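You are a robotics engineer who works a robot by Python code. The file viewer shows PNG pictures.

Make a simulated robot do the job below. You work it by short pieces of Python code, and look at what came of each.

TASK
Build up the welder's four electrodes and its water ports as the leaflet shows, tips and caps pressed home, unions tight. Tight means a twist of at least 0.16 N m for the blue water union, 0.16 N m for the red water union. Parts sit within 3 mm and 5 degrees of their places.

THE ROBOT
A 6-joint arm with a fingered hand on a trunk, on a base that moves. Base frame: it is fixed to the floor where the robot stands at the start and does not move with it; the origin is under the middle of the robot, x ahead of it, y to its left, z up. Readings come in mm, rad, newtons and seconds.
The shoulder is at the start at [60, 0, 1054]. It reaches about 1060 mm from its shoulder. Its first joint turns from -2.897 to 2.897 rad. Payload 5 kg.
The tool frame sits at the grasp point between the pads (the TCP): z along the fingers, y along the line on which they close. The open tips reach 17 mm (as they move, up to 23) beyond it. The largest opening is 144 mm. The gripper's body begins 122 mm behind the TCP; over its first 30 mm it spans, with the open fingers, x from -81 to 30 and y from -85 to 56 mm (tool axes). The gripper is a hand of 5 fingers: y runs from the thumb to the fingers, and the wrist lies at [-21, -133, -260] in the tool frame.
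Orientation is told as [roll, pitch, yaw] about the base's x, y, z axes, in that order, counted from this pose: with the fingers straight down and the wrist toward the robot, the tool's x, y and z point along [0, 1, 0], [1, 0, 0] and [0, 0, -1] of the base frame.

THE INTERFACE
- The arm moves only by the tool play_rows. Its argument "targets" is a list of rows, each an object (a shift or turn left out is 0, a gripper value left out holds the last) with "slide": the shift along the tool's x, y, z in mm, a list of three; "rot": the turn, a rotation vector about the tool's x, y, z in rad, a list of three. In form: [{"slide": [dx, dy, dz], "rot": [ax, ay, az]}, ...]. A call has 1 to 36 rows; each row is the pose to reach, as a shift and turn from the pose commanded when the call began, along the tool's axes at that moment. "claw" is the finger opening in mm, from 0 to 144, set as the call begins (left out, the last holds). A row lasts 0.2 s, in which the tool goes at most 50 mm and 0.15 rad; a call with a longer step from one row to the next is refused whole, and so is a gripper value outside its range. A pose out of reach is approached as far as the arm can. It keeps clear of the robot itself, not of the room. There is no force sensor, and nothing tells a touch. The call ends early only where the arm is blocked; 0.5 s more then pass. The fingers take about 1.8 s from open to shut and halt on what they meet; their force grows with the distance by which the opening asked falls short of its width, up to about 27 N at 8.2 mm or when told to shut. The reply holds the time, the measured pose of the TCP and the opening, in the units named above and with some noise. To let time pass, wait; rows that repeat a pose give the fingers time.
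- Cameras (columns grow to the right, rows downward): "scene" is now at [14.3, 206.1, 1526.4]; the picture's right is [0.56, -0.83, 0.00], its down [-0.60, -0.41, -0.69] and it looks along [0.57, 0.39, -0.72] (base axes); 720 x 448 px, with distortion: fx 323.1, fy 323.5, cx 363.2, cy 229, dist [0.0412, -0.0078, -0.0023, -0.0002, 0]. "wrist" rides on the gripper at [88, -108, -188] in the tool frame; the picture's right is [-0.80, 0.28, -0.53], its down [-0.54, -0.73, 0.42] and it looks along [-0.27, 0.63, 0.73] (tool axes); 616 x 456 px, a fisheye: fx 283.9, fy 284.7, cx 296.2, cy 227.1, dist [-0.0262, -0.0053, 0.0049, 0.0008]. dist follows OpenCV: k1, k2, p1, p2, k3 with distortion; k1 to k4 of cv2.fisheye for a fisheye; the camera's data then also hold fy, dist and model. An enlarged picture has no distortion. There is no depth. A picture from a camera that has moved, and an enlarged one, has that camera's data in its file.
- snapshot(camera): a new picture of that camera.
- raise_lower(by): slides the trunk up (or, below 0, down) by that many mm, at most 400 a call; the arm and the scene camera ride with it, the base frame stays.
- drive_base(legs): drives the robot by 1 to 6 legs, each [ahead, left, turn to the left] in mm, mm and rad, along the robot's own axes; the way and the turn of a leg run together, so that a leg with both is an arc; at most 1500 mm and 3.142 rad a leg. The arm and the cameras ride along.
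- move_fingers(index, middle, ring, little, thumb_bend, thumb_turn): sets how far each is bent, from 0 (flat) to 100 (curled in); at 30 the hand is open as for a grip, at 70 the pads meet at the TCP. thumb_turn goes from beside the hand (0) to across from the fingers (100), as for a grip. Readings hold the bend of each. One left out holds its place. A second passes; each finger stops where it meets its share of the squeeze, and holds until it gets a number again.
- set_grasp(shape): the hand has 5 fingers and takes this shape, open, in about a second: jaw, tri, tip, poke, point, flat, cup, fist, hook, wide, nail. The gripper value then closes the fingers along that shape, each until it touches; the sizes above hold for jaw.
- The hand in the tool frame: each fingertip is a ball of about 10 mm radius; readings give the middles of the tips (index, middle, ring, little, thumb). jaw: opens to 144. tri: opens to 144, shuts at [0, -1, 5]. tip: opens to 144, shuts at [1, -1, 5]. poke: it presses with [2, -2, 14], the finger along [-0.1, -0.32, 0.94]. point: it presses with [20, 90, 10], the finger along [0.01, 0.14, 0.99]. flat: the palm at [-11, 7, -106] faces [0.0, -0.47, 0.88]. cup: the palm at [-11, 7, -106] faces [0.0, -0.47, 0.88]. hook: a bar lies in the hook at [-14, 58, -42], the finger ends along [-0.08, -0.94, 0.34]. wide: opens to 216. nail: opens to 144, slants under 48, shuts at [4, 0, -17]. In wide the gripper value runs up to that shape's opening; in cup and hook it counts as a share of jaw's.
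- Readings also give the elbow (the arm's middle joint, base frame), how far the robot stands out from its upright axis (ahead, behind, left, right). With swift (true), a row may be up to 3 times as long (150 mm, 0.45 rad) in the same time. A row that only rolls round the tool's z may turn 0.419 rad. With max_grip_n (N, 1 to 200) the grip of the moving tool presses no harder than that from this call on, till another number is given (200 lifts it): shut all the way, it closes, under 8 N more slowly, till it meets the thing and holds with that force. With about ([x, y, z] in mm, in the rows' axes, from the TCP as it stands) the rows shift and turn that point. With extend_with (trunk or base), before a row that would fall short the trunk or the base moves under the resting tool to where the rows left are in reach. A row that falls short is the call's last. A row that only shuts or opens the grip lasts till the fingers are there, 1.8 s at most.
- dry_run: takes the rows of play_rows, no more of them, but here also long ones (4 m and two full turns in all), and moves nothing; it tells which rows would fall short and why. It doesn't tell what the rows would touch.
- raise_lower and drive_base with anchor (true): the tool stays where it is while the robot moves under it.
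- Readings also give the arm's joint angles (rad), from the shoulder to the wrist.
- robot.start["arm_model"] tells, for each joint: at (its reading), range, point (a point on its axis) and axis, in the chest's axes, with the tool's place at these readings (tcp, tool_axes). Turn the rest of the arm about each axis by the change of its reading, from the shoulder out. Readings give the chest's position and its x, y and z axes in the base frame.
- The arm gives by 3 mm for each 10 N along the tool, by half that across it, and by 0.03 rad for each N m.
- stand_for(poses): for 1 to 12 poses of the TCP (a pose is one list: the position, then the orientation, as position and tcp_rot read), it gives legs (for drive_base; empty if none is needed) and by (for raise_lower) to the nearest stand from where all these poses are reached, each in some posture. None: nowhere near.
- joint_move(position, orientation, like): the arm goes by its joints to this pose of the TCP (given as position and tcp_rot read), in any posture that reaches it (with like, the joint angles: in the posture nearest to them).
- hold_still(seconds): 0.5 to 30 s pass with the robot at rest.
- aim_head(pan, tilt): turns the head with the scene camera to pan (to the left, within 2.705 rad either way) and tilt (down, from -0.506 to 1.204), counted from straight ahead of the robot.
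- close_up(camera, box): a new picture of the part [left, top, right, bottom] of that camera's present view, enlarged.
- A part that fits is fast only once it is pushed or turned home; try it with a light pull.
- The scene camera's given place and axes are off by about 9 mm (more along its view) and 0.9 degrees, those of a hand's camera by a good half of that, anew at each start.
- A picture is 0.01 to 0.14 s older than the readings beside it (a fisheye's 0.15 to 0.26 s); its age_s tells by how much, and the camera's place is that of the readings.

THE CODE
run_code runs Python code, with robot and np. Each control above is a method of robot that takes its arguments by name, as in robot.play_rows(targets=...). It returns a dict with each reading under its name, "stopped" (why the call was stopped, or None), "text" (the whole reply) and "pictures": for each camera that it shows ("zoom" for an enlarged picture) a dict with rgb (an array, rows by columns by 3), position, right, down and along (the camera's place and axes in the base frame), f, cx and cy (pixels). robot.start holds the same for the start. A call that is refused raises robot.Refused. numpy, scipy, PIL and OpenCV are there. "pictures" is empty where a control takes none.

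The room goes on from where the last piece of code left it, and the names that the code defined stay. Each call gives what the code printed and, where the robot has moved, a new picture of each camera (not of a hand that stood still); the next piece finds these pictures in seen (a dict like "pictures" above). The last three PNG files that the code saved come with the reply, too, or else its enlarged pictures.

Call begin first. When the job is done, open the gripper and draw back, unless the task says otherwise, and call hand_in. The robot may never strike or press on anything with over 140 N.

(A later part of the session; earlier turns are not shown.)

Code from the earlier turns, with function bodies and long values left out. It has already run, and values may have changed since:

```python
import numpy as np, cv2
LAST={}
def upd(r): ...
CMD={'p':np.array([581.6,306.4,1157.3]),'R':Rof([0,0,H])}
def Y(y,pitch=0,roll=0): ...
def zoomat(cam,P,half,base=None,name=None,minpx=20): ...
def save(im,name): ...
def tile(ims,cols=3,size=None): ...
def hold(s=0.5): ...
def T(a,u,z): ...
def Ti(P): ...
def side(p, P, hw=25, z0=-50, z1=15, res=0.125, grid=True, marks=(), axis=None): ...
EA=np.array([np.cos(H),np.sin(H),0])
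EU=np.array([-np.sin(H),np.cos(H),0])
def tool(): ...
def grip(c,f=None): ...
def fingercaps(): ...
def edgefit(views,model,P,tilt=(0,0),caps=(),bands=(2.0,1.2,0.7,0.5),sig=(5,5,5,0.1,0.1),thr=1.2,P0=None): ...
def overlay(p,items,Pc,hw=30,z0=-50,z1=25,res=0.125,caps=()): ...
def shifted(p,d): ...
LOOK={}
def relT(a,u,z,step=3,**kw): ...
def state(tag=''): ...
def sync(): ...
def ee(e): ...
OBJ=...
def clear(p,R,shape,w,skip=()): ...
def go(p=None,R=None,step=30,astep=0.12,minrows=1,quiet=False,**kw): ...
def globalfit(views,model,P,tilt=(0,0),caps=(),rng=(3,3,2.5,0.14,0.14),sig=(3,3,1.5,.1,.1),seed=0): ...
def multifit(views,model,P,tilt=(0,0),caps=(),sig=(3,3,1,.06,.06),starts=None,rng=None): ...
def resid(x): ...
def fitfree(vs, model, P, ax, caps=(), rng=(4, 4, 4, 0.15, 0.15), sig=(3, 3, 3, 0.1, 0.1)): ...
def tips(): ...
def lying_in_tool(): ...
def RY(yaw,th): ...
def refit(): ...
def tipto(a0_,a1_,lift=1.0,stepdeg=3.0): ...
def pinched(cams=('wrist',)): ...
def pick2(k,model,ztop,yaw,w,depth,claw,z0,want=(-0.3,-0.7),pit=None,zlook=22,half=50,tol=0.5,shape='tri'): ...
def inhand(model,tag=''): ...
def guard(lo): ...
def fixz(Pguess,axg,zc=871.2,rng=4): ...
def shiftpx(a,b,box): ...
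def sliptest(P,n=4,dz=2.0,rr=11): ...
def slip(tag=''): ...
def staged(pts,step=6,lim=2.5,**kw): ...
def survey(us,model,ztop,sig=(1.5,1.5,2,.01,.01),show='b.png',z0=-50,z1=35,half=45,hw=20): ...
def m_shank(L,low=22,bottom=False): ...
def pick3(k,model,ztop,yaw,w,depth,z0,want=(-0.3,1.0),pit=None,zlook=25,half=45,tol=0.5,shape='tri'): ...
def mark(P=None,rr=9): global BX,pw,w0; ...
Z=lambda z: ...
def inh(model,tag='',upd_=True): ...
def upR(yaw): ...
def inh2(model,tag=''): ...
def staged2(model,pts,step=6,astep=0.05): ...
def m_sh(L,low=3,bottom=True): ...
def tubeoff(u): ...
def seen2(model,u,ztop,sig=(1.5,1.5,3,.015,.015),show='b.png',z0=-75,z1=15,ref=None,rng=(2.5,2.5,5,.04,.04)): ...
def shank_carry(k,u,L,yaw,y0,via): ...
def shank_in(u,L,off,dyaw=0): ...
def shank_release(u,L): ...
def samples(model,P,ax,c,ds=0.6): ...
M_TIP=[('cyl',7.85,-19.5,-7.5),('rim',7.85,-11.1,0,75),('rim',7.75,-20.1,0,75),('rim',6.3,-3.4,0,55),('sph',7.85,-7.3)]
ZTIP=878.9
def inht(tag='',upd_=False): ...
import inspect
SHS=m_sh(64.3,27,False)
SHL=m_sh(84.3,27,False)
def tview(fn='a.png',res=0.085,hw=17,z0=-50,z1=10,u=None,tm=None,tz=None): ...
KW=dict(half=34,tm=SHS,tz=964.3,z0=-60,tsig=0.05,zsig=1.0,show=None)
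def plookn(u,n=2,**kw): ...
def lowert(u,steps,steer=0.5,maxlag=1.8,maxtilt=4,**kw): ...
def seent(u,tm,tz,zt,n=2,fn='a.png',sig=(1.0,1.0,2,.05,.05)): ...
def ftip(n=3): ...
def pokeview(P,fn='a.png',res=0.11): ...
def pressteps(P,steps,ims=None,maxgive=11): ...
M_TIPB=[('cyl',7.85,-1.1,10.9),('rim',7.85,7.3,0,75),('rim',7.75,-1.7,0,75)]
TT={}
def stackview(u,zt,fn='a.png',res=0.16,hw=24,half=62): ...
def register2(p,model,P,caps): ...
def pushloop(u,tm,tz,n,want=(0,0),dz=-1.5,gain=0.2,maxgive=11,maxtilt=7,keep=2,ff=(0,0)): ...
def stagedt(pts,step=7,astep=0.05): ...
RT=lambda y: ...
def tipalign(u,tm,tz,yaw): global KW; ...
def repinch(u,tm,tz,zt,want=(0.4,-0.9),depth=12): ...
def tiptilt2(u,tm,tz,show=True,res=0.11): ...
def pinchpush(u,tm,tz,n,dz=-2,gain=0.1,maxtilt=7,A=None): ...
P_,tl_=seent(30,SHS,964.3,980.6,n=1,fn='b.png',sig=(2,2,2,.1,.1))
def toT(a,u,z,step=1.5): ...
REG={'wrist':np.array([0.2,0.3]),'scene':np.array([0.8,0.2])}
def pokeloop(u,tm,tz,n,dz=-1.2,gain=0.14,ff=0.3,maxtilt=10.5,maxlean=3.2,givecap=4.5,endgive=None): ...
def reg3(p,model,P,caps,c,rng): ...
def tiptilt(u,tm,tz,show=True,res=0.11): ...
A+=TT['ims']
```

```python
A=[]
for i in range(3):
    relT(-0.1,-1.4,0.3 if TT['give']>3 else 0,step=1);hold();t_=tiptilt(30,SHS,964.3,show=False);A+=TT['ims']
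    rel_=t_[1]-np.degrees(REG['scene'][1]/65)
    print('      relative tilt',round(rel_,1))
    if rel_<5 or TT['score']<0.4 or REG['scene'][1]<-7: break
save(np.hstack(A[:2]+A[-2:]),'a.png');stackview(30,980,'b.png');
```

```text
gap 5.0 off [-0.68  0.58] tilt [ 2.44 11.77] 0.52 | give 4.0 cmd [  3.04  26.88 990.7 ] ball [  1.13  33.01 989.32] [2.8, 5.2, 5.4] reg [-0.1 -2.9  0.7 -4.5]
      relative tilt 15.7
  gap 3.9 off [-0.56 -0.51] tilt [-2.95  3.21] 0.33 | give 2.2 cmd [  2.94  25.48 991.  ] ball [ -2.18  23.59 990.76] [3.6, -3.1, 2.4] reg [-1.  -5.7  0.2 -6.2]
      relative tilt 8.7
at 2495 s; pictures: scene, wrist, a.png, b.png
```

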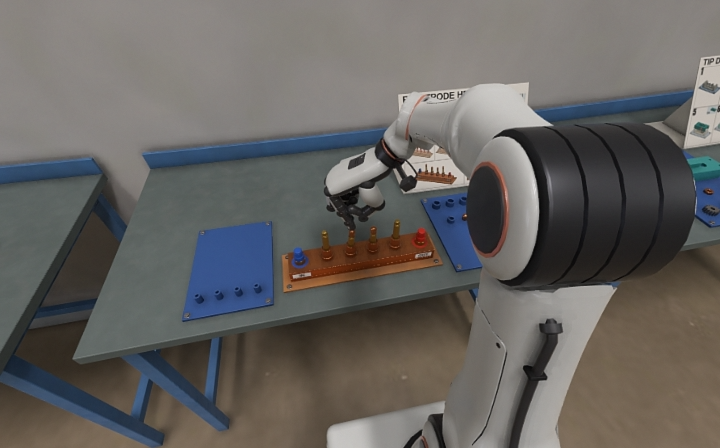

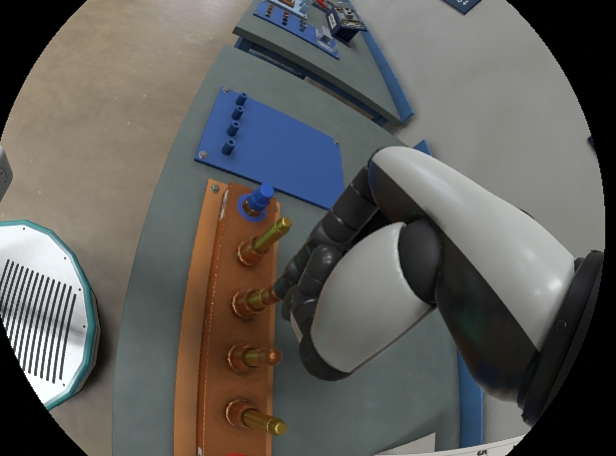

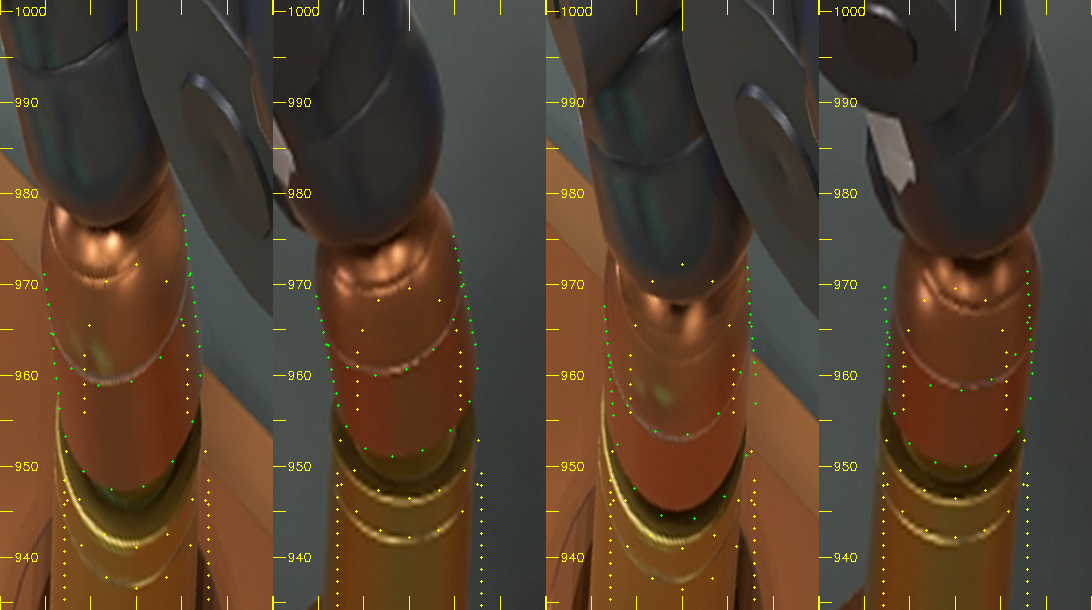

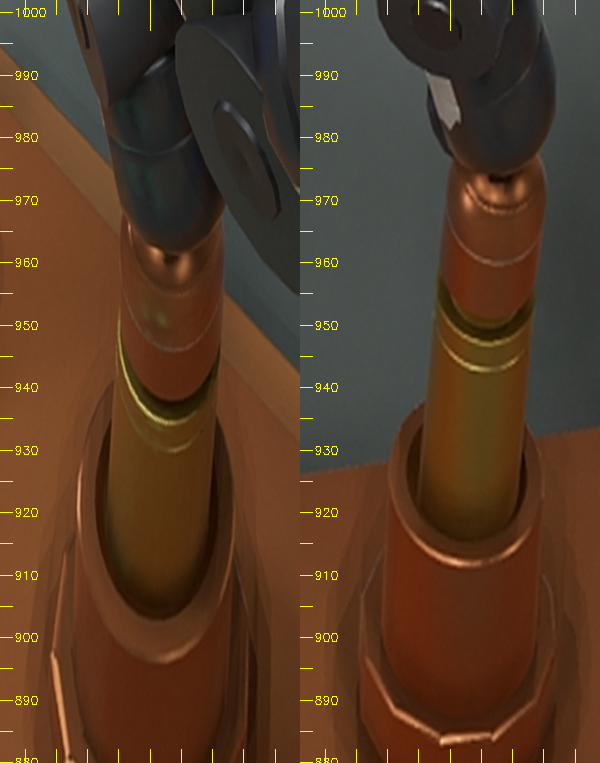

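```python
relT(0,2.5,2.2,step=1);hold();relT(0,1.5,6,step=2);relT(0,0,8,step=3);hold()
P_,tl_=seent(30,SHS,964.3,978.7,n=1,fn='b.png',sig=(2,2,2,.1,.1));stackview(30,980,'a.png');state()
```

```text
seen top [ -1.6   29.89 979.58] low [  0.02  30.   959.25] tilt [-4.55 -0.3 ] [(93, 113), (92, 113), np.float64(0.51)]
 cmd [   2.94   29.48 1007.2 ] tool [   2.67   28.84 1006.67] rot err [-0.38 -0.1  -5.76] w 0.0 [[2.5, -1.2, 3.1], [-12.8, -4.4, -67.0], [9.1, -5.0, -57.8]]
at 2499 s; pictures: scene, wrist, b.png, a.png
```

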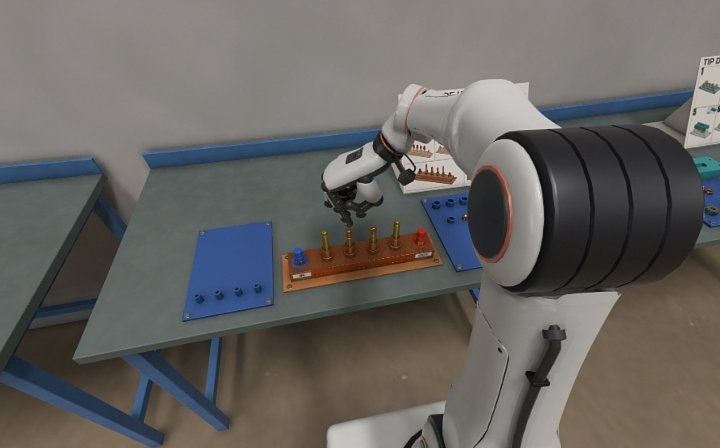

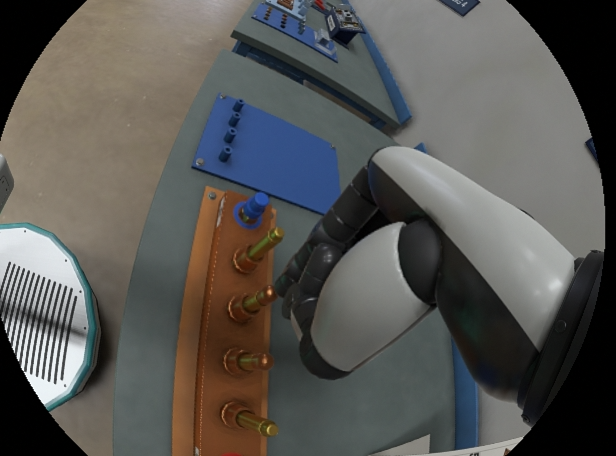

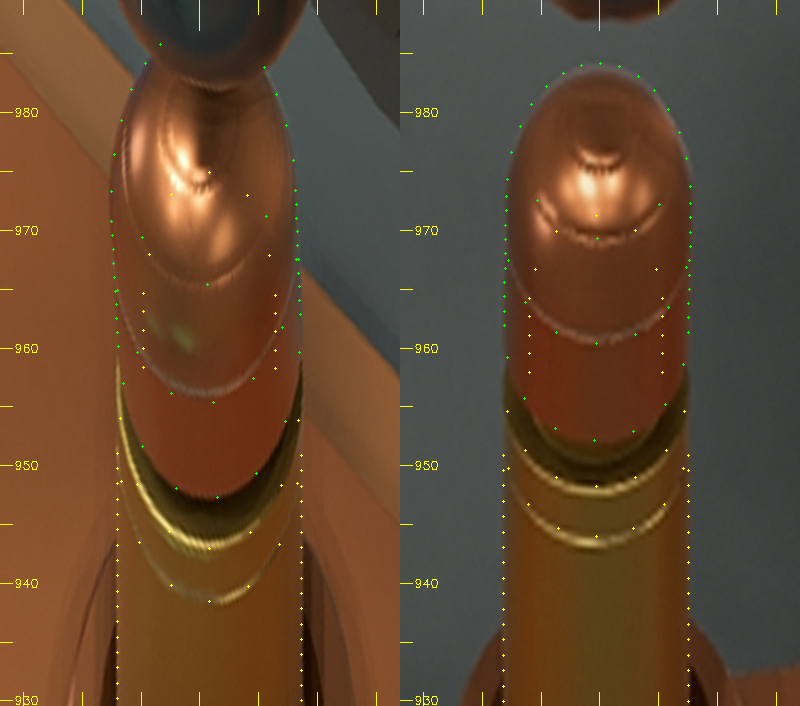

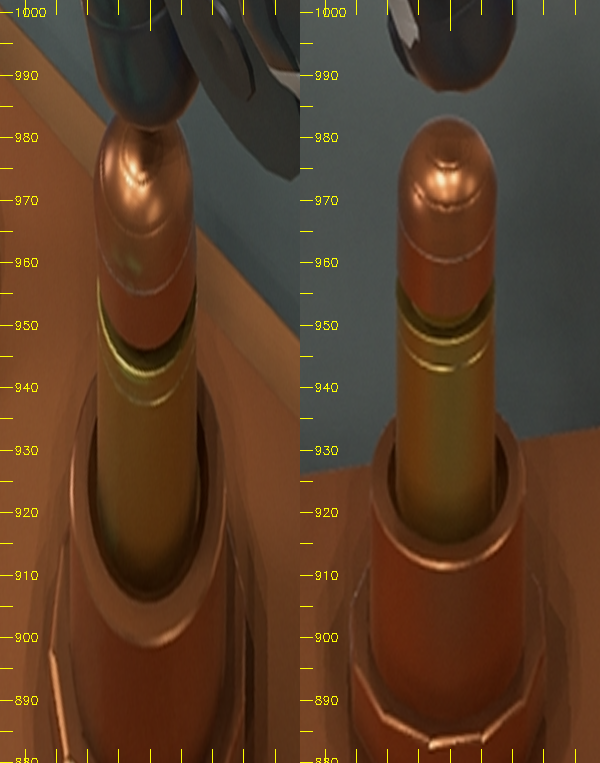

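```python
REG['scene']=np.array([0.8,0.2]);TT.update(z=961.2,tl=tl_.copy())
toT(2.8,30.8,1000,3);toT(2.8,30.3,993.6)
tiptilt(30,SHS,964.3);A=list(TT['ims'])
def pokeloop(u,tm,tz,n,dz=-1.5,gain=0.14,ff=0.3,maxrel=9,maxlean=4.5,givecap=4.5,endgive=None,A=None):
    A=[] if A is None else A;Lv=tz-899
    for i in range(n):
        t=np.degrees(TT['tl']);lean=REG['scene'][1]
        e=np.array([t[0]-0.5,t[1]]);c=np.clip(-gain*e,-1.0,1.0);c[1]-=np.clip(0.12*lean,-0.5,0.5)
        d=dz if (TT['give']<givecap or np.hypot(*e)<4 or TT['gap']<0.9) else 0
        relT(c[0]+0.08*d,c[1]+ff*d,d,step=1);hold();t_=tiptilt(u,tm,tz,show=False);A+=TT['ims']
        rl=t_-[0,np.degrees(REG['scene'][1]/Lv)]
        if np.hypot(*rl)>maxrel or TT['score']<0.4 or abs(REG['scene'][1])>maxlean: print('  halt',rl);break
        if endgive and TT['give']>endgive: break
    save(np.hstack(A[:2]+A[-2:]),'a.png')
pokeloop(30,SHS,964.3,3,A=A)
```

```text
gap -0.1 off [-0.08 -0.17] tilt [-2.5   0.03] 0.5 | give 0.9 cmd [  2.8  30.3 993.6] ball [ -1.3   32.72 989.08] [3.1, 2.4, 5.4] reg [1.1 2.6 1.4 0.6]
  gap 3.6 off [ 0.04 -0.7 ] tilt [-1.39 -0.21] 0.53 | give 1.3 cmd [  3.1   29.77 992.1 ] ball [  0.02  30.27 989.12] [3.0, 0.0, 4.3] reg [-1.  -1.4  0.9 -0.6]
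  gap 3.2 off [0.28 0.01] tilt [-0.37  1.44] 0.56 | give 3.2 cmd [  3.24  29.42 990.6 ] ball [  0.53  33.11 988.68] [3.4, 2.1, 5.1] reg [0.2 0.8 1.2 0.1]
  gap 0.9 off [-0.46 -0.57] tilt [-6.02 -1.87] 0.42 | give 2.8 cmd [  3.25  28.76 989.1 ] ball [ -0.41  27.89 987.5 ] [3.1, -2.2, 4.4] reg [-1.4 -3.4  0.3 -2.8]
at 2507 s; pictures: scene, wrist, a.png
```

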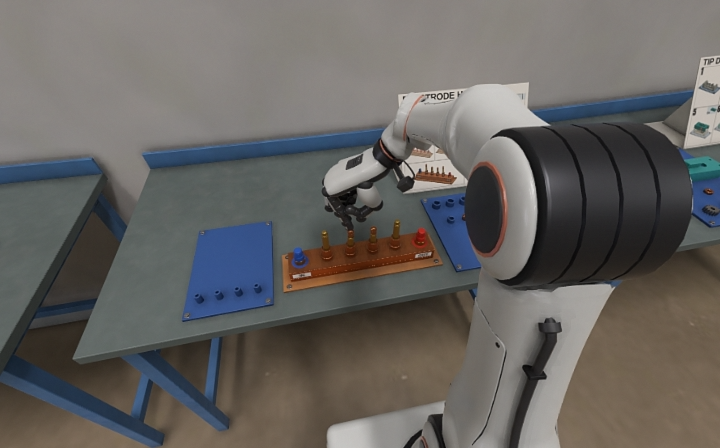

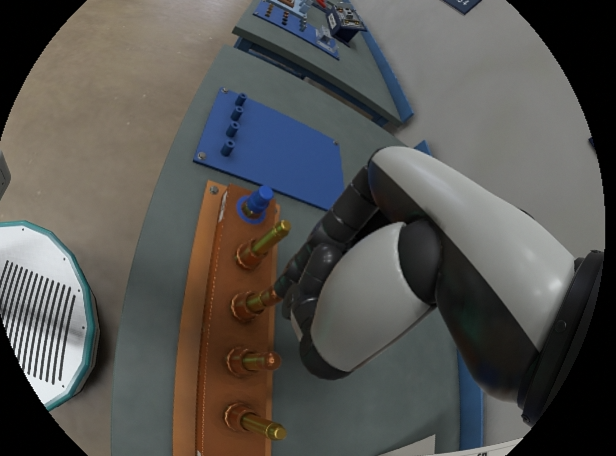

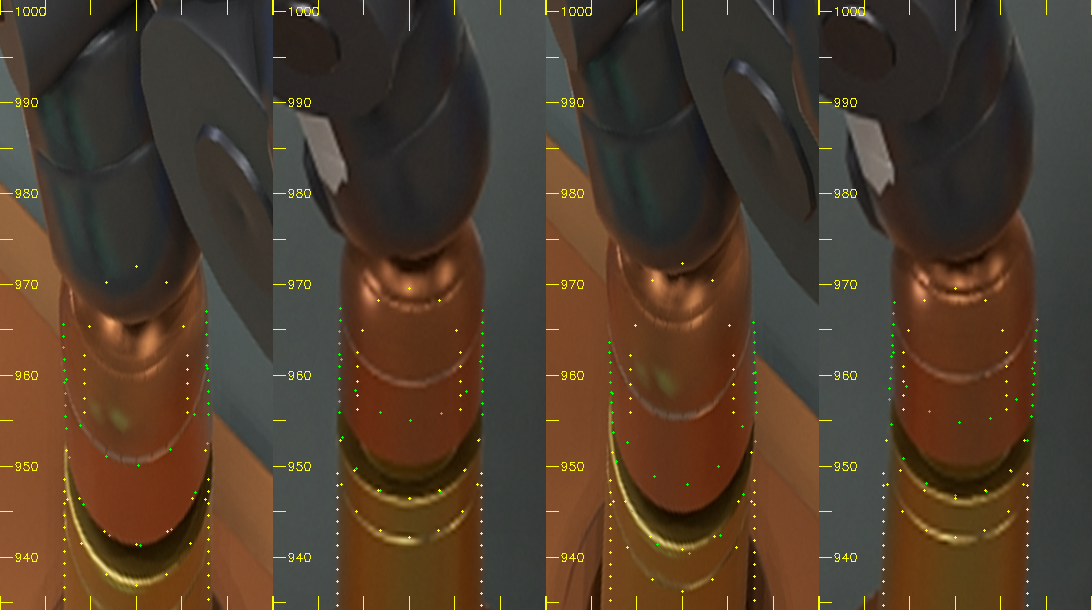

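```python
def raw2(u,tz,res=0.14):
    return [side(zoomat(c_,T(0,u,tz),40),T(0,u,tz),17,-32,36,res)[0] for c_ in ('wrist','scene')]
def rd():
    tp_,tR=tool();print('  give',round(tp_[2]-CMD['p'][2],1),'cmd',Ti(CMD['p']),'tcp',Ti(tp_),'ball',Ti(tp_+tR@np.array(LAST['fingertips'][0])),LAST['fingertips'][0])
    return tp_[2]-CMD['p'][2]
A=[]
for i in range(3): hold();rd()
A+=raw2(30,964.3)
relT(0,0,-1.8,step=1);hold();rd();A+=raw2(30,964.3)
save(np.hstack(A),'a.png')
```

```text
give 3.3 cmd [  3.25  28.76 989.1 ] tcp [  3.17  29.19 992.38] ball [  0.15  30.22 988.68] [3.2, 0.0, 3.7]
  give 4.5 cmd [  3.25  28.76 989.1 ] tcp [  3.31  28.14 993.59] ball [  0.88  32.78 988.89] [3.8, 3.6, 4.7]
  give 4.2 cmd [  3.25  28.76 989.1 ] tcp [  3.49  28.2  993.32] ball [  2.23  32.23 988.23] [2.5, 3.4, 5.1]
  give 5.2 cmd [  3.25  28.76 987.3 ] tcp [  3.26  28.44 992.53] ball [  0.3   29.66 989.12] [3.2, 0.2, 3.4]
at 2510 s; pictures: scene, wrist, a.png
```

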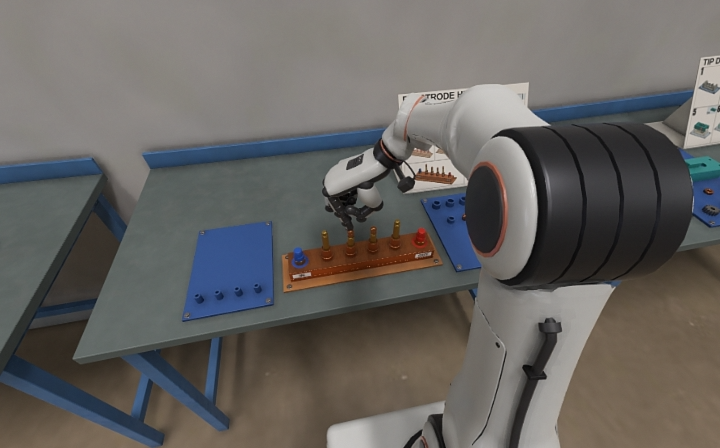

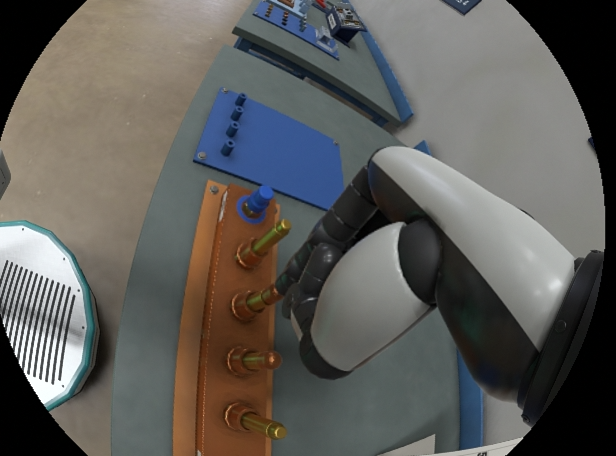

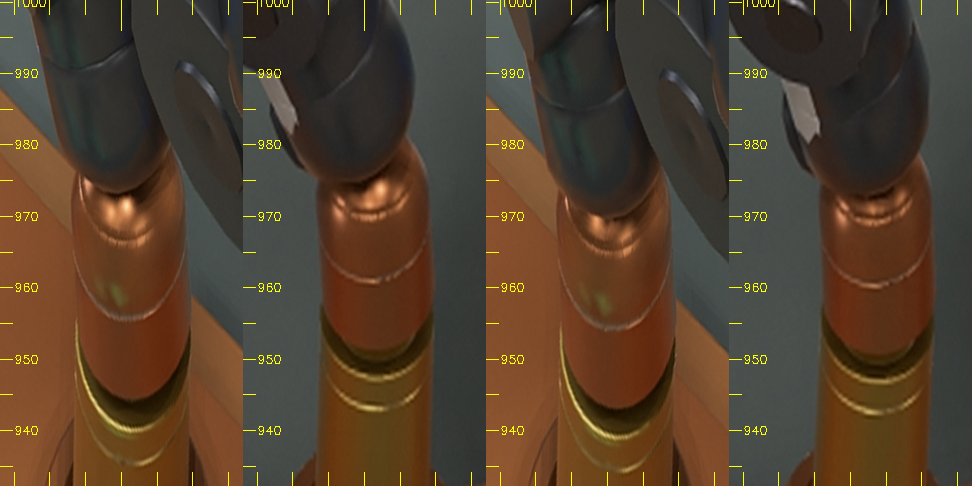

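```python
A=[]
relT(-0.2,-1.2,-1.5,step=1);hold();rd();A+=raw2(30,964.3)
hold();g_=rd()
if g_<7.5 and abs(Ti(tool()[0]+tool()[1]@np.array(LAST['fingertips'][0]))[1]-29.5)<3.5:
    relT(-0.1,-0.4,-1.5,step=1);hold();rd()
A+=raw2(30,964.3)
save(np.hstack(A),'a.png')
```

```text
give 5.6 cmd [  3.05  27.56 985.8 ] tcp [  3.07  27.28 991.42] ball [  0.53  29.74 986.92] [3.2, 1.5, 4.5]
  give 3.7 cmd [  3.05  27.56 985.8 ] tcp [  2.51  25.91 989.5 ] ball [ -2.16  24.86 985.49] [4.1, -2.5, 4.0]
at 2513 s; pictures: scene, wrist, a.png
```

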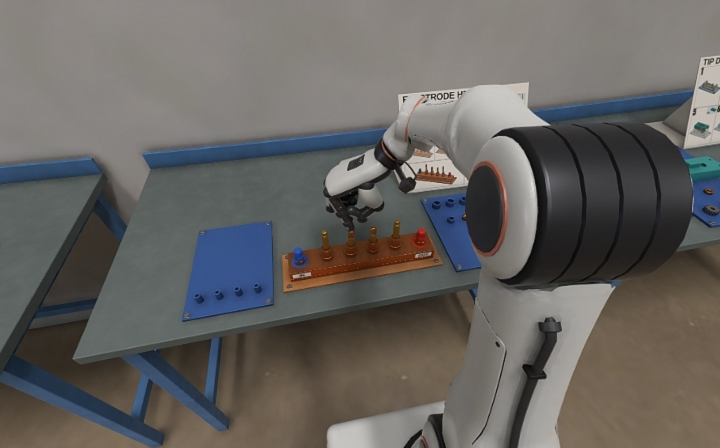

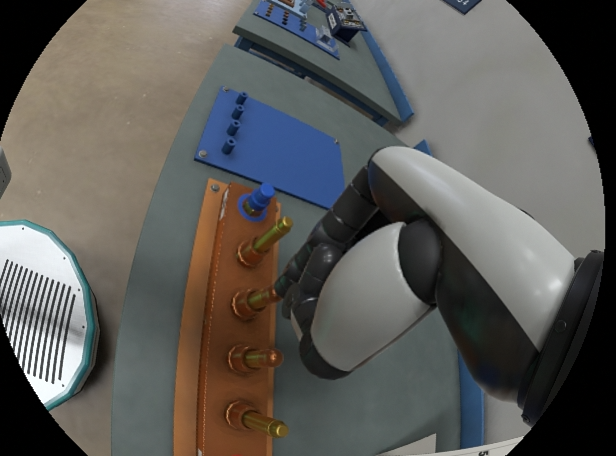

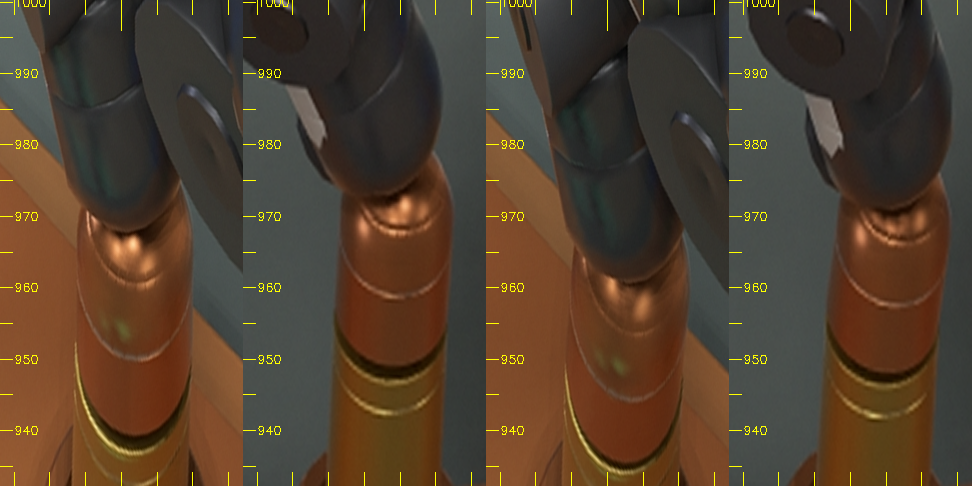

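```python
A=[]
relT(0.3,1.6,-0.5,step=1);hold();rd();A+=raw2(30,964.3)
relT(0,0,-1.8,step=1);hold();rd();A+=raw2(30,964.3)
save(np.hstack(A),'a.png')
```

```text
give 4.2 cmd [  3.35  29.16 985.3 ] tcp [  1.85  27.69 989.52] ball [ -1.4   28.36 985.21] [3.3, -0.4, 4.3]
  give 4.1 cmd [  3.35  29.16 983.5 ] tcp [  3.08  28.99 987.58] ball [  0.1   30.42 982.97] [3.3, 0.4, 4.6]
at 2515 s; pictures: scene, wrist, a.png
```

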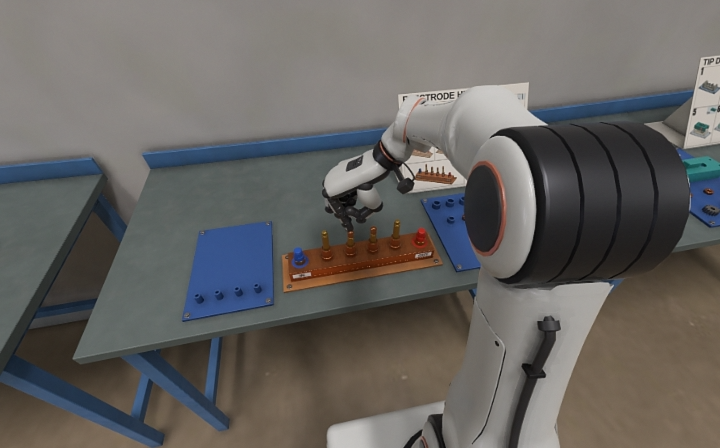

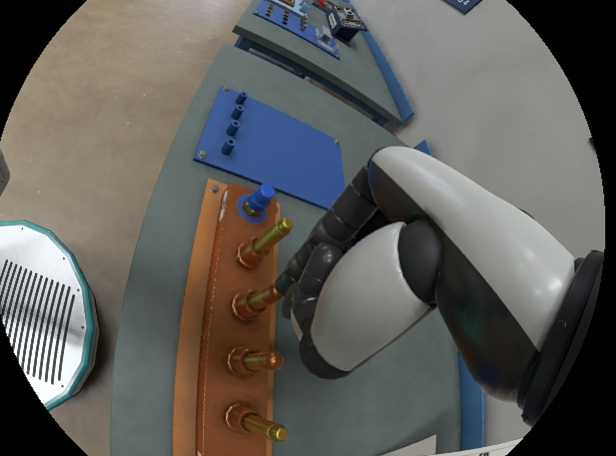

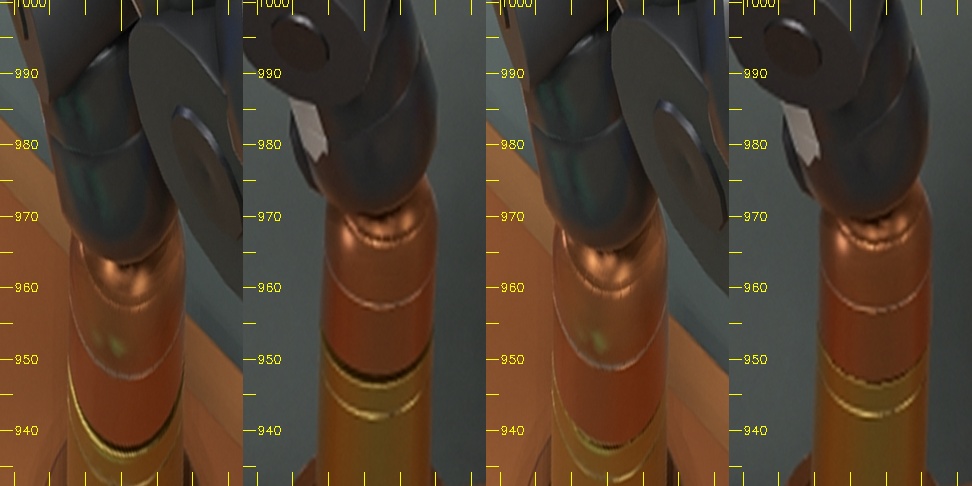

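```python
A=[]
relT(-0.1,-0.7,-1.8,step=1);hold();rd();A+=raw2(30,964.3)
b_=Ti(tool()[0]+tool()[1]@np.array(LAST['fingertips'][0]))
if abs(b_[1]-30)<3.5:
    relT(-0.1,-0.5,-1.8,step=1);hold();rd()
A+=raw2(30,964.3);save(np.hstack(A),'a.png')
toT(2.5,30,990.5);relT(0,0,14,step=3);hold()
P_,tl_=seent(30,SHS,964.3,975.7,n=1,fn='b.png',sig=(2,2,2,.1,.1));stackview(30,980,'c.png');
```

```text
give 6.1 cmd [  3.25  28.46 981.7 ] tcp [  2.78  28.07 987.78] ball [  0.31  30.4  982.77] [3.1, 1.4, 5.0]
  give 7.6 cmd [  3.15  27.96 979.9 ] tcp [  3.05  28.28 987.53] ball [ -0.84  29.2  983.61] [4.0, -0.4, 3.9]
 seen top [  0.4   30.   975.78] low [ -0.33  30.01 955.39] tilt [ 2.04 -0.04] [(94, 113), (102, 113), np.float64(0.5)]
at 2523 s; pictures: scene, wrist, a.png, b.png, c.png
```

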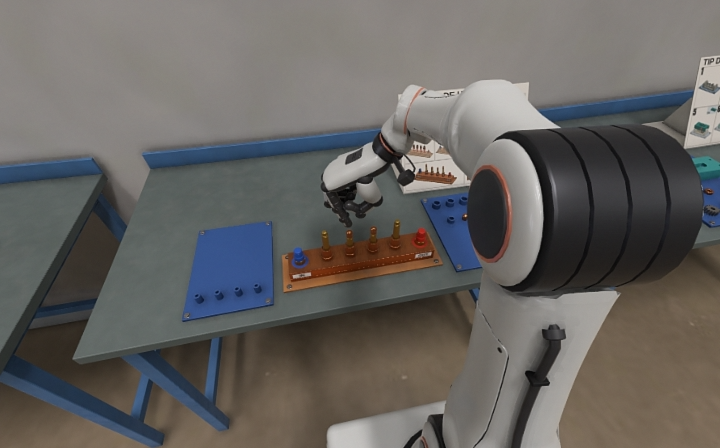

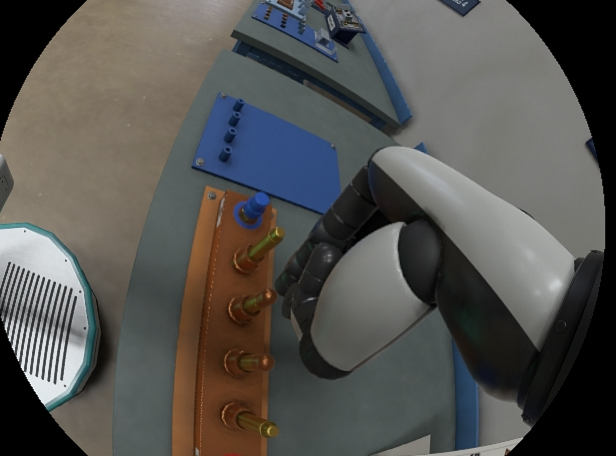

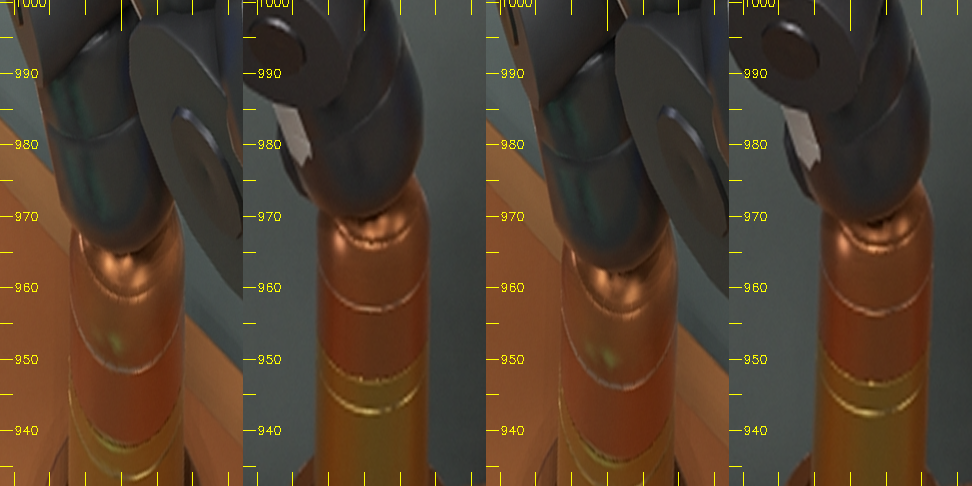

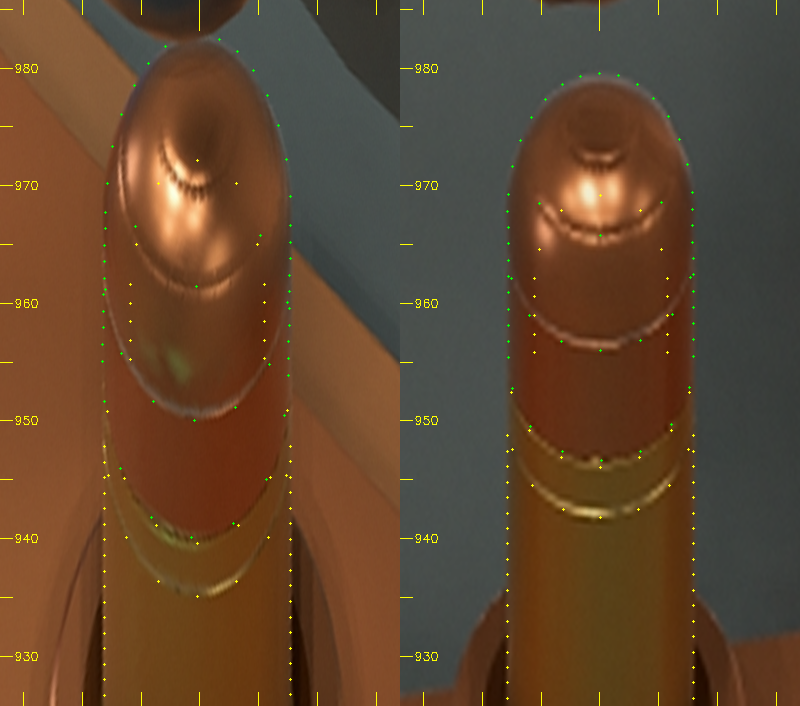

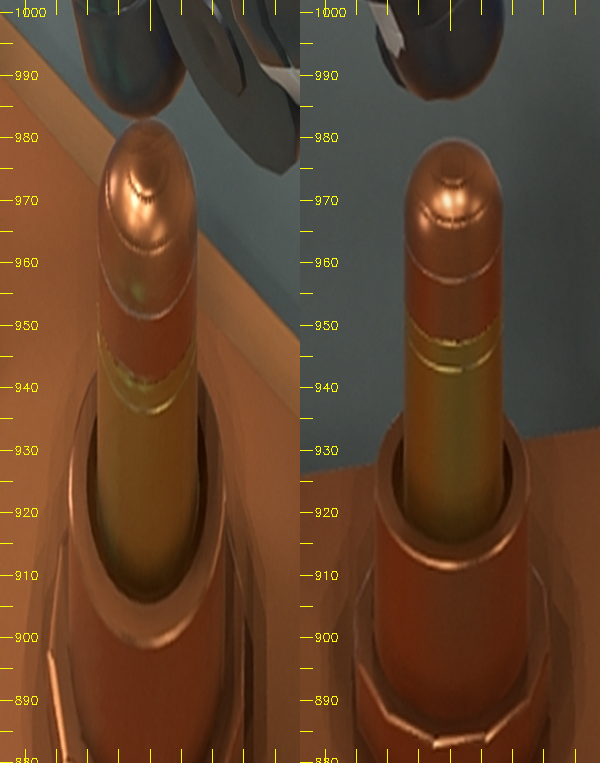

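```python
OBJ['tip2']=[0,30,8,975.5]
go(T(0,30,1060),None,step=15,quiet=True);hold();sync()
upd(robot.set_grasp(shape='tip'));go(None,None,claw=28,quiet=True,max_grip_n=200);hold(1.0);sync()
go(T(-10,-250,1050),Y(0.8,-0.04),step=25,quiet=True)
go(T(5,-393,960),Y(0.7,-0.04),step=20,quiet=True);hold();sync()
P_=pick3('t4',M_TIP,ZTIP,0.7,28,2.6,-36,want=(0.6,-0.6),shape='tip',tol=0.45,zlook=24,half=30,pit=-0.04);state()
```

```text
clear (35.1, 'cupr')
 settled 0 [   6.55 -393.41  900.92] err [-1.05 -0.11  1.98] [-1.07  1.43  2.21] w 27.3
 
 part [   4.06 -394.4   878.88] tilt [ 0.05 -0.02] [(66, 113), np.float64(0.61)]
 settled 1 [   3.27 -395.55  881.08] err [1.25 1.23 0.22] [-1.15  1.15  2.42] w 27.3
 cmd [   5.04 -394.41  876.42] tool [   4.49 -394.36  876.97] rot err [ 2.27 -1.33 -2.71] w 28.7 [[0.6, 23.8, 6.3], [-12.4, -5.0, -66.1], [-0.5, -24.7, 4.2]]
 
 part [   4.07 -393.81  878.88] tilt [ 0.03 -0.01] [(104, 113), np.float64(0.65)]
   in tool [ 0.69 -0.21  5.69]
 cmd [   5.04 -394.41  876.42] tool [   4.49 -394.36  876.97] rot err [ 2.27 -1.33 -2.71] w 28.7 [[0.6, 23.8, 6.3], [-12.4, -5.0, -66.1], [-0.5, -24.7, 4.2]]
at 2541 s; pictures: scene, wrist, a.png
```

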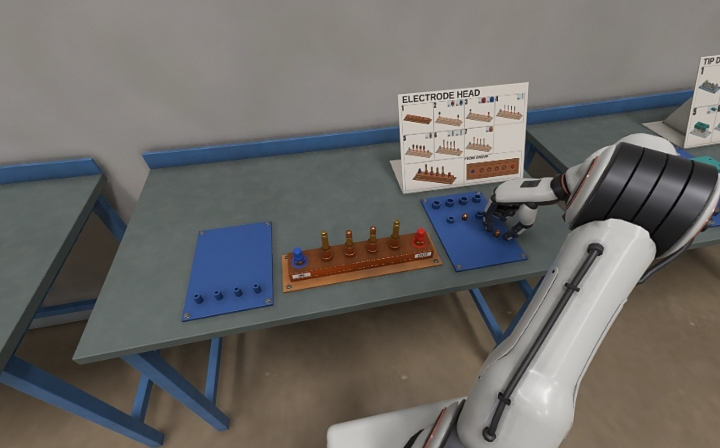

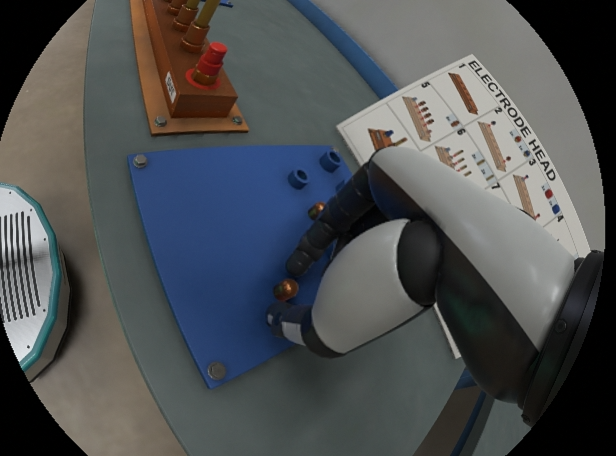

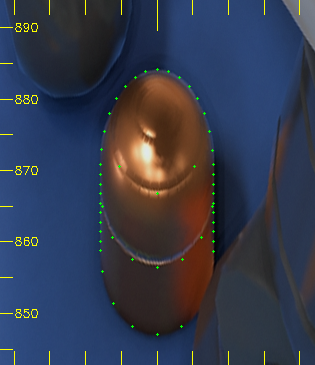

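```python
relT(0,0,875.7-CMD['p'][2]);hold();state()
grip(0,7);hold(0.5);state();OBJ.pop('t4')
q_,g_,sc_,z_,r_=inht('closed')
relT(0,0,6,step=1.5);hold()
q_,g_,sc_,z_,r_=inht('lifted',upd_=True)
save(overlay(z_,[(M_TIP,r_[0],r_[1],(0,255,0))],r_[0],hw=22,z0=-36,z1=15,res=0.1,caps=fingercaps()),'a.png')
```

```text
cmd [   5.04 -394.41  875.7 ] tool [   4.55 -394.76  877.21] rot err [ 1.01 -0.4  -2.65] w 27.2 [[0.6, 23.8, 6.3], [-12.4, -5.0, -66.1], [-0.5, -24.7, 4.2]]
 grip 13.5 [67.0, 100.0, 100.0, 100.0, 66.0, 100.0] [[1.4, 15.6, 5.3], [-12.7, -4.0, -80.8], [0.1, -18.5, 4.4]] None
 cmd [   5.04 -394.41  875.7 ] tool [   4.6  -394.78  876.22] rot err [ 2.7  -0.21 -2.7 ] w 13.5 [[1.4, 15.6, 5.3], [-12.0, -2.8, -83.2], [0.1, -18.5, 4.4]]
  closed top [ 0.04  0.01 -1.34] at pinch [ 0.23 -0.47] axis [-1.67  4.33] 0.61 w 13.5 [[1.4, 15.6, 5.3], [-12.0, -2.8, -83.2], [0.1, -18.5, 4.4]]
  lifted top [ 0.08  0.13 -1.13] at pinch [ 0.18 -0.28] axis [-0.92  3.79] 0.64 w 13.7 [[1.4, 15.6, 5.3], [-12.0, -2.8, -83.2], [-0.2, -16.8, 4.3]]
at 2546 s; pictures: scene, wrist, a.png
```

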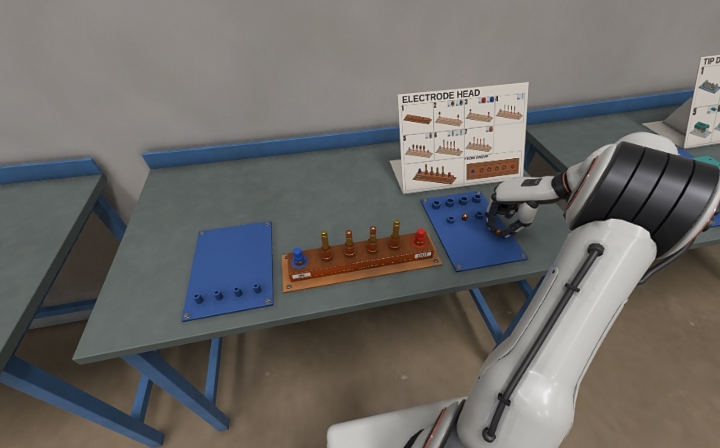

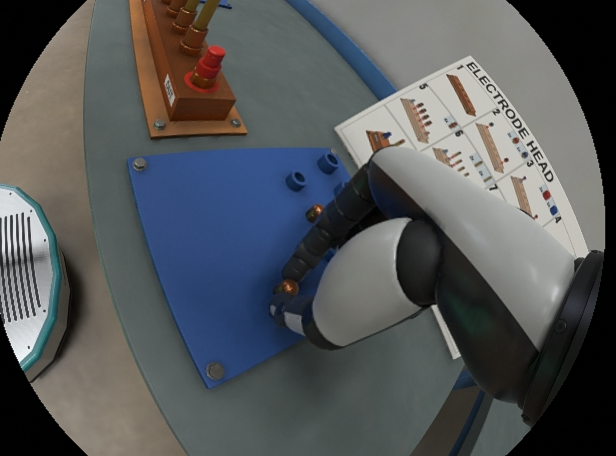

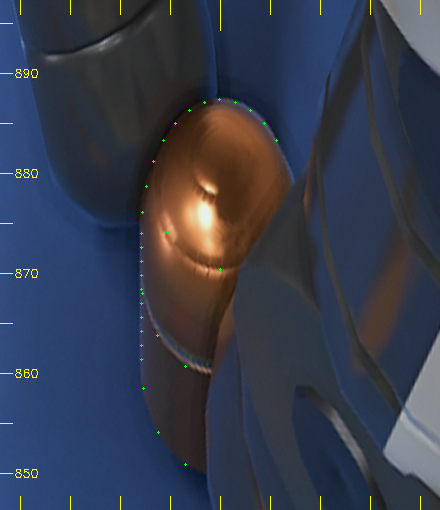

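```python
ok_=stagedt([(T(5,-394,905),RT(0.7)),(T(25,-270,905),RT(0.7)),(T(90,-205,905),RT(0.9)),(T(95,-110,915),RT(1.25)),(T(90,90,925),RT(1.35)),(T(80,90,1013),RT(1.35))])
print(ok_,[ (round(y,2),clear(T(0,90,998),Y(y,-0.06),'tip',26,skip=('sh1',))) for y in np.arange(1.0,1.5,0.1)])
if ok_: tipalign(90,SHL,984.3,1.3)
```

```text
[   5. -394.  905.] top [-0.2   0.41 -0.63] at pinch [-0.08  0.03] axis [-1.29  3.8 ] 0.68 w 13.7 [[1.4, 15.6, 5.3], [-12.0, -2.8, -83.2], [-0.2, -16.8, 4.3]]
  [  25. -270.  905.] top [-0.08  0.61 -0.81] at pinch [-0.05  0.03] axis [-0.32  5.74] 0.67 w 10.9 [[1.1, 16.4, 5.8], [-12.9, -4.5, -76.1], [-0.2, -16.8, 4.3]]
  [  90. -205.  905.] top [ 0.27  0.28 -0.76] at pinch [ 0.33 -0.17] axis [-0.51  4.45] 0.6 w 10.9 [[1.1, 16.4, 5.8], [-12.9, -4.5, -76.1], [-0.2, -16.8, 4.3]]
  [  95. -110.  915.] top [ 0.21  0.53 -0.49] at pinch [0.26 0.04] axis [-0.49  5.05] 0.58 w 10.9 [[1.1, 16.4, 5.8], [-12.9, -4.5, -76.1], [-0.2, -16.8, 4.3]]
  [ 90.  90. 925.] top [ 0.22  0.57 -0.65] at pinch [ 0.3  -0.01] axis [-0.74  5.84] 0.61 w 10.9 [[1.1, 16.4, 5.8], [-12.9, -4.5, -76.1], [-0.2, -16.8, 4.3]]
  [  80.   90. 1013.] top [ 0.25  0.5  -0.71] at pinch [ 0.31 -0.05] axis [-0.64  5.56] 0.6 w 10.9 [[1.1, 16.4, 5.8], [-12.9, -4.5, -76.1], [-0.2, -16.8, 4.3]]
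True [(np.float64(1.0), (26.3, 'tip2')), (np.float64(1.1), (24.7, 'tip2')), (np.float64(1.2), (23.4, 'tip2')), (np.float64(1.3), (22.3, 'tip2')), (np.float64(1.4), (21.6, 'tip2'))]
   top [ 0.24  0.52 -0.63] at pinch [ 0.29 -0.02] axis [-0.57  5.47] 0.61 w 10.9 [[1.1, 16.4, 5.8], [-12.9, -4.5, -76.1], [-0.2, -16.8, 4.3]]
 low end [0.06 0.15] z 994.0 tilt [0.5 0.1] sd [0.62 0.43] w 10.9 give 2.7 0.56 inhand [0.64 1.14 0.04]
 low end [-0.45 -0.43] z 990.0 tilt [ 0.96 -0.14] sd [0.04 0.03] w 10.9 give 1.9 0.56 inhand [-0.4   0.24 -0.85]
 low end [ 0.03 -0.04] z 986.2 tilt [ 0.5  -0.25] sd [0.14 0.01] w 10.9 give 1.3 0.54 inhand [-0.03  0.94 -0.56]
at 2577 s; pictures: scene, wrist, a.png
```

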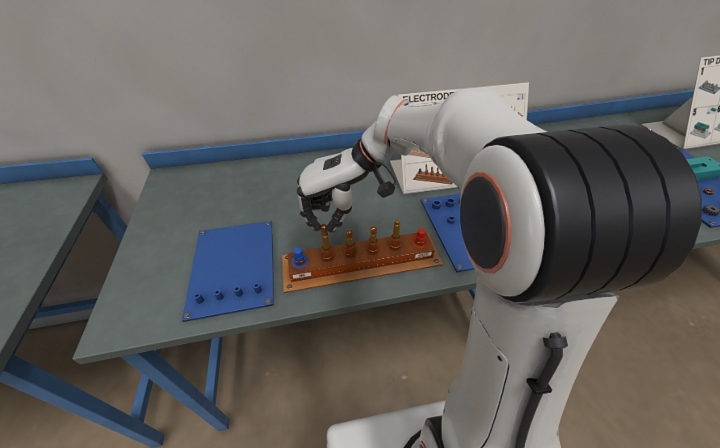

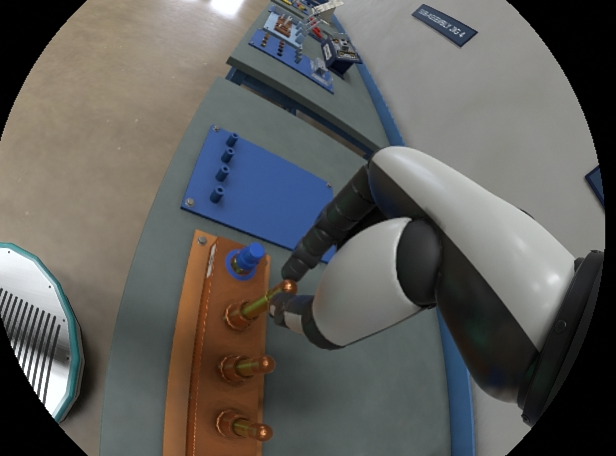

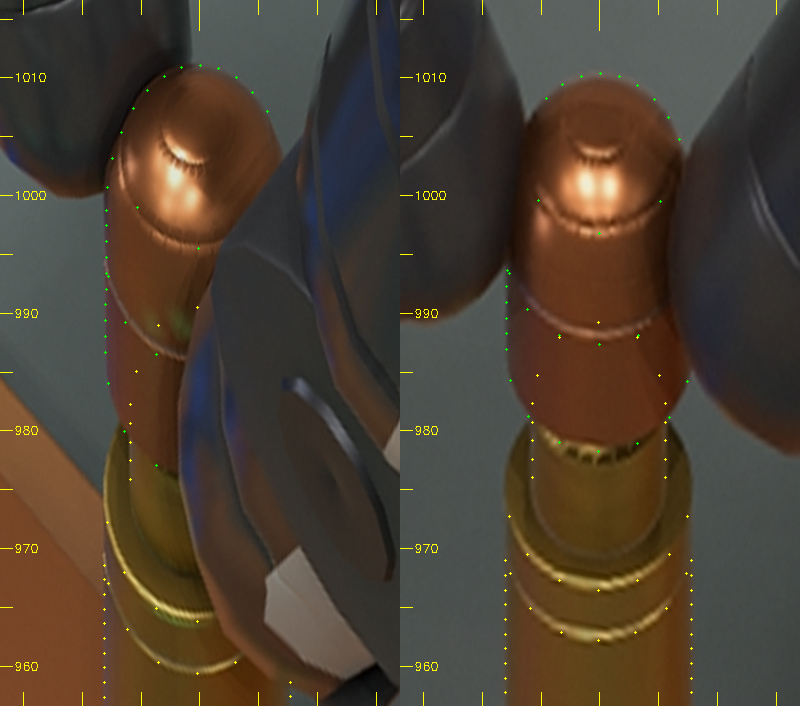

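```python
def seton(u,tz,**kw):
    for i in range(6):
        z=LOOK['B'][2]
        if z>tz-0.7: c=-np.clip(ee(LOOK['e'])[:2],-1,1)*0.5
        else: c=-np.clip(np.degrees(LOOK['tl'])*0.13,-0.6,0.6)
        dz=-min(1.8,max(0.8,z-(tz-3.3)))
        relT(c[0],c[1],dz,step=1);hold();plookn(u,1,**kw)
        if LOOK['B'][2]<tz-2.7 or LOOK['score']<0.35 or np.degrees(np.linalg.norm(LOOK['tl']))>6 or (z-LOOK['B'][2]<0.2 and z<tz-2): break
seton(90,984.3,**KW);tview(u=90,tm=SHL,tz=984.3)
```

```text
Traceback (most recent call last):
  File "code272", line 9, in <module>
    seton(90,984.3,**KW);tview(u=90,tm=SHL,tz=984.3)
    ~~~~~^^^^^^^^^^^^^^^
TypeError: seton() got multiple values for argument 'tz'
at 2577 s; pictures: none, as the robot has not moved
```

```python
def seton(u,**kw):
    tz=kw['tz']
    for i in range(6):
        z=LOOK['B'][2]
        if z>tz-0.7: c=-np.clip(ee(LOOK['e'])[:2],-1,1)*0.5
        else: c=-np.clip(np.degrees(LOOK['tl'])*0.13,-0.6,0.6)
        dz=-min(1.8,max(0.8,z-(tz-3.3)))
        relT(c[0],c[1],dz,step=1);hold();plookn(u,1,**kw)
        if LOOK['B'][2]<tz-2.7 or LOOK['score']<0.35 or np.degrees(np.linalg.norm(LOOK['tl']))>6 or (z-LOOK['B'][2]<0.2 and z<tz-2): break
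seton(90,**KW);tview(u=90,tm=SHL,tz=984.3)
```

```text
low end [-0.16 -0.03] z 982.6 tilt [1.95 0.91] sd [0. 0.] w 10.9 give -0.2 0.51 inhand [-0.25  1.17 -0.23]
 low end [-0.28 -0.07] z 982.3 tilt [1.11 0.54] sd [0. 0.] w 10.9 give 0.9 0.52 inhand [ 0.12  1.07 -0.52]
 low end [-0.15 -0.11] z 980.7 tilt [-0.22 -2.01] sd [0. 0.] w 10.4 give 0.2 0.52 inhand [-0.96  0.57 -0.91]
at 2581 s; pictures: scene, wrist, a.png
```

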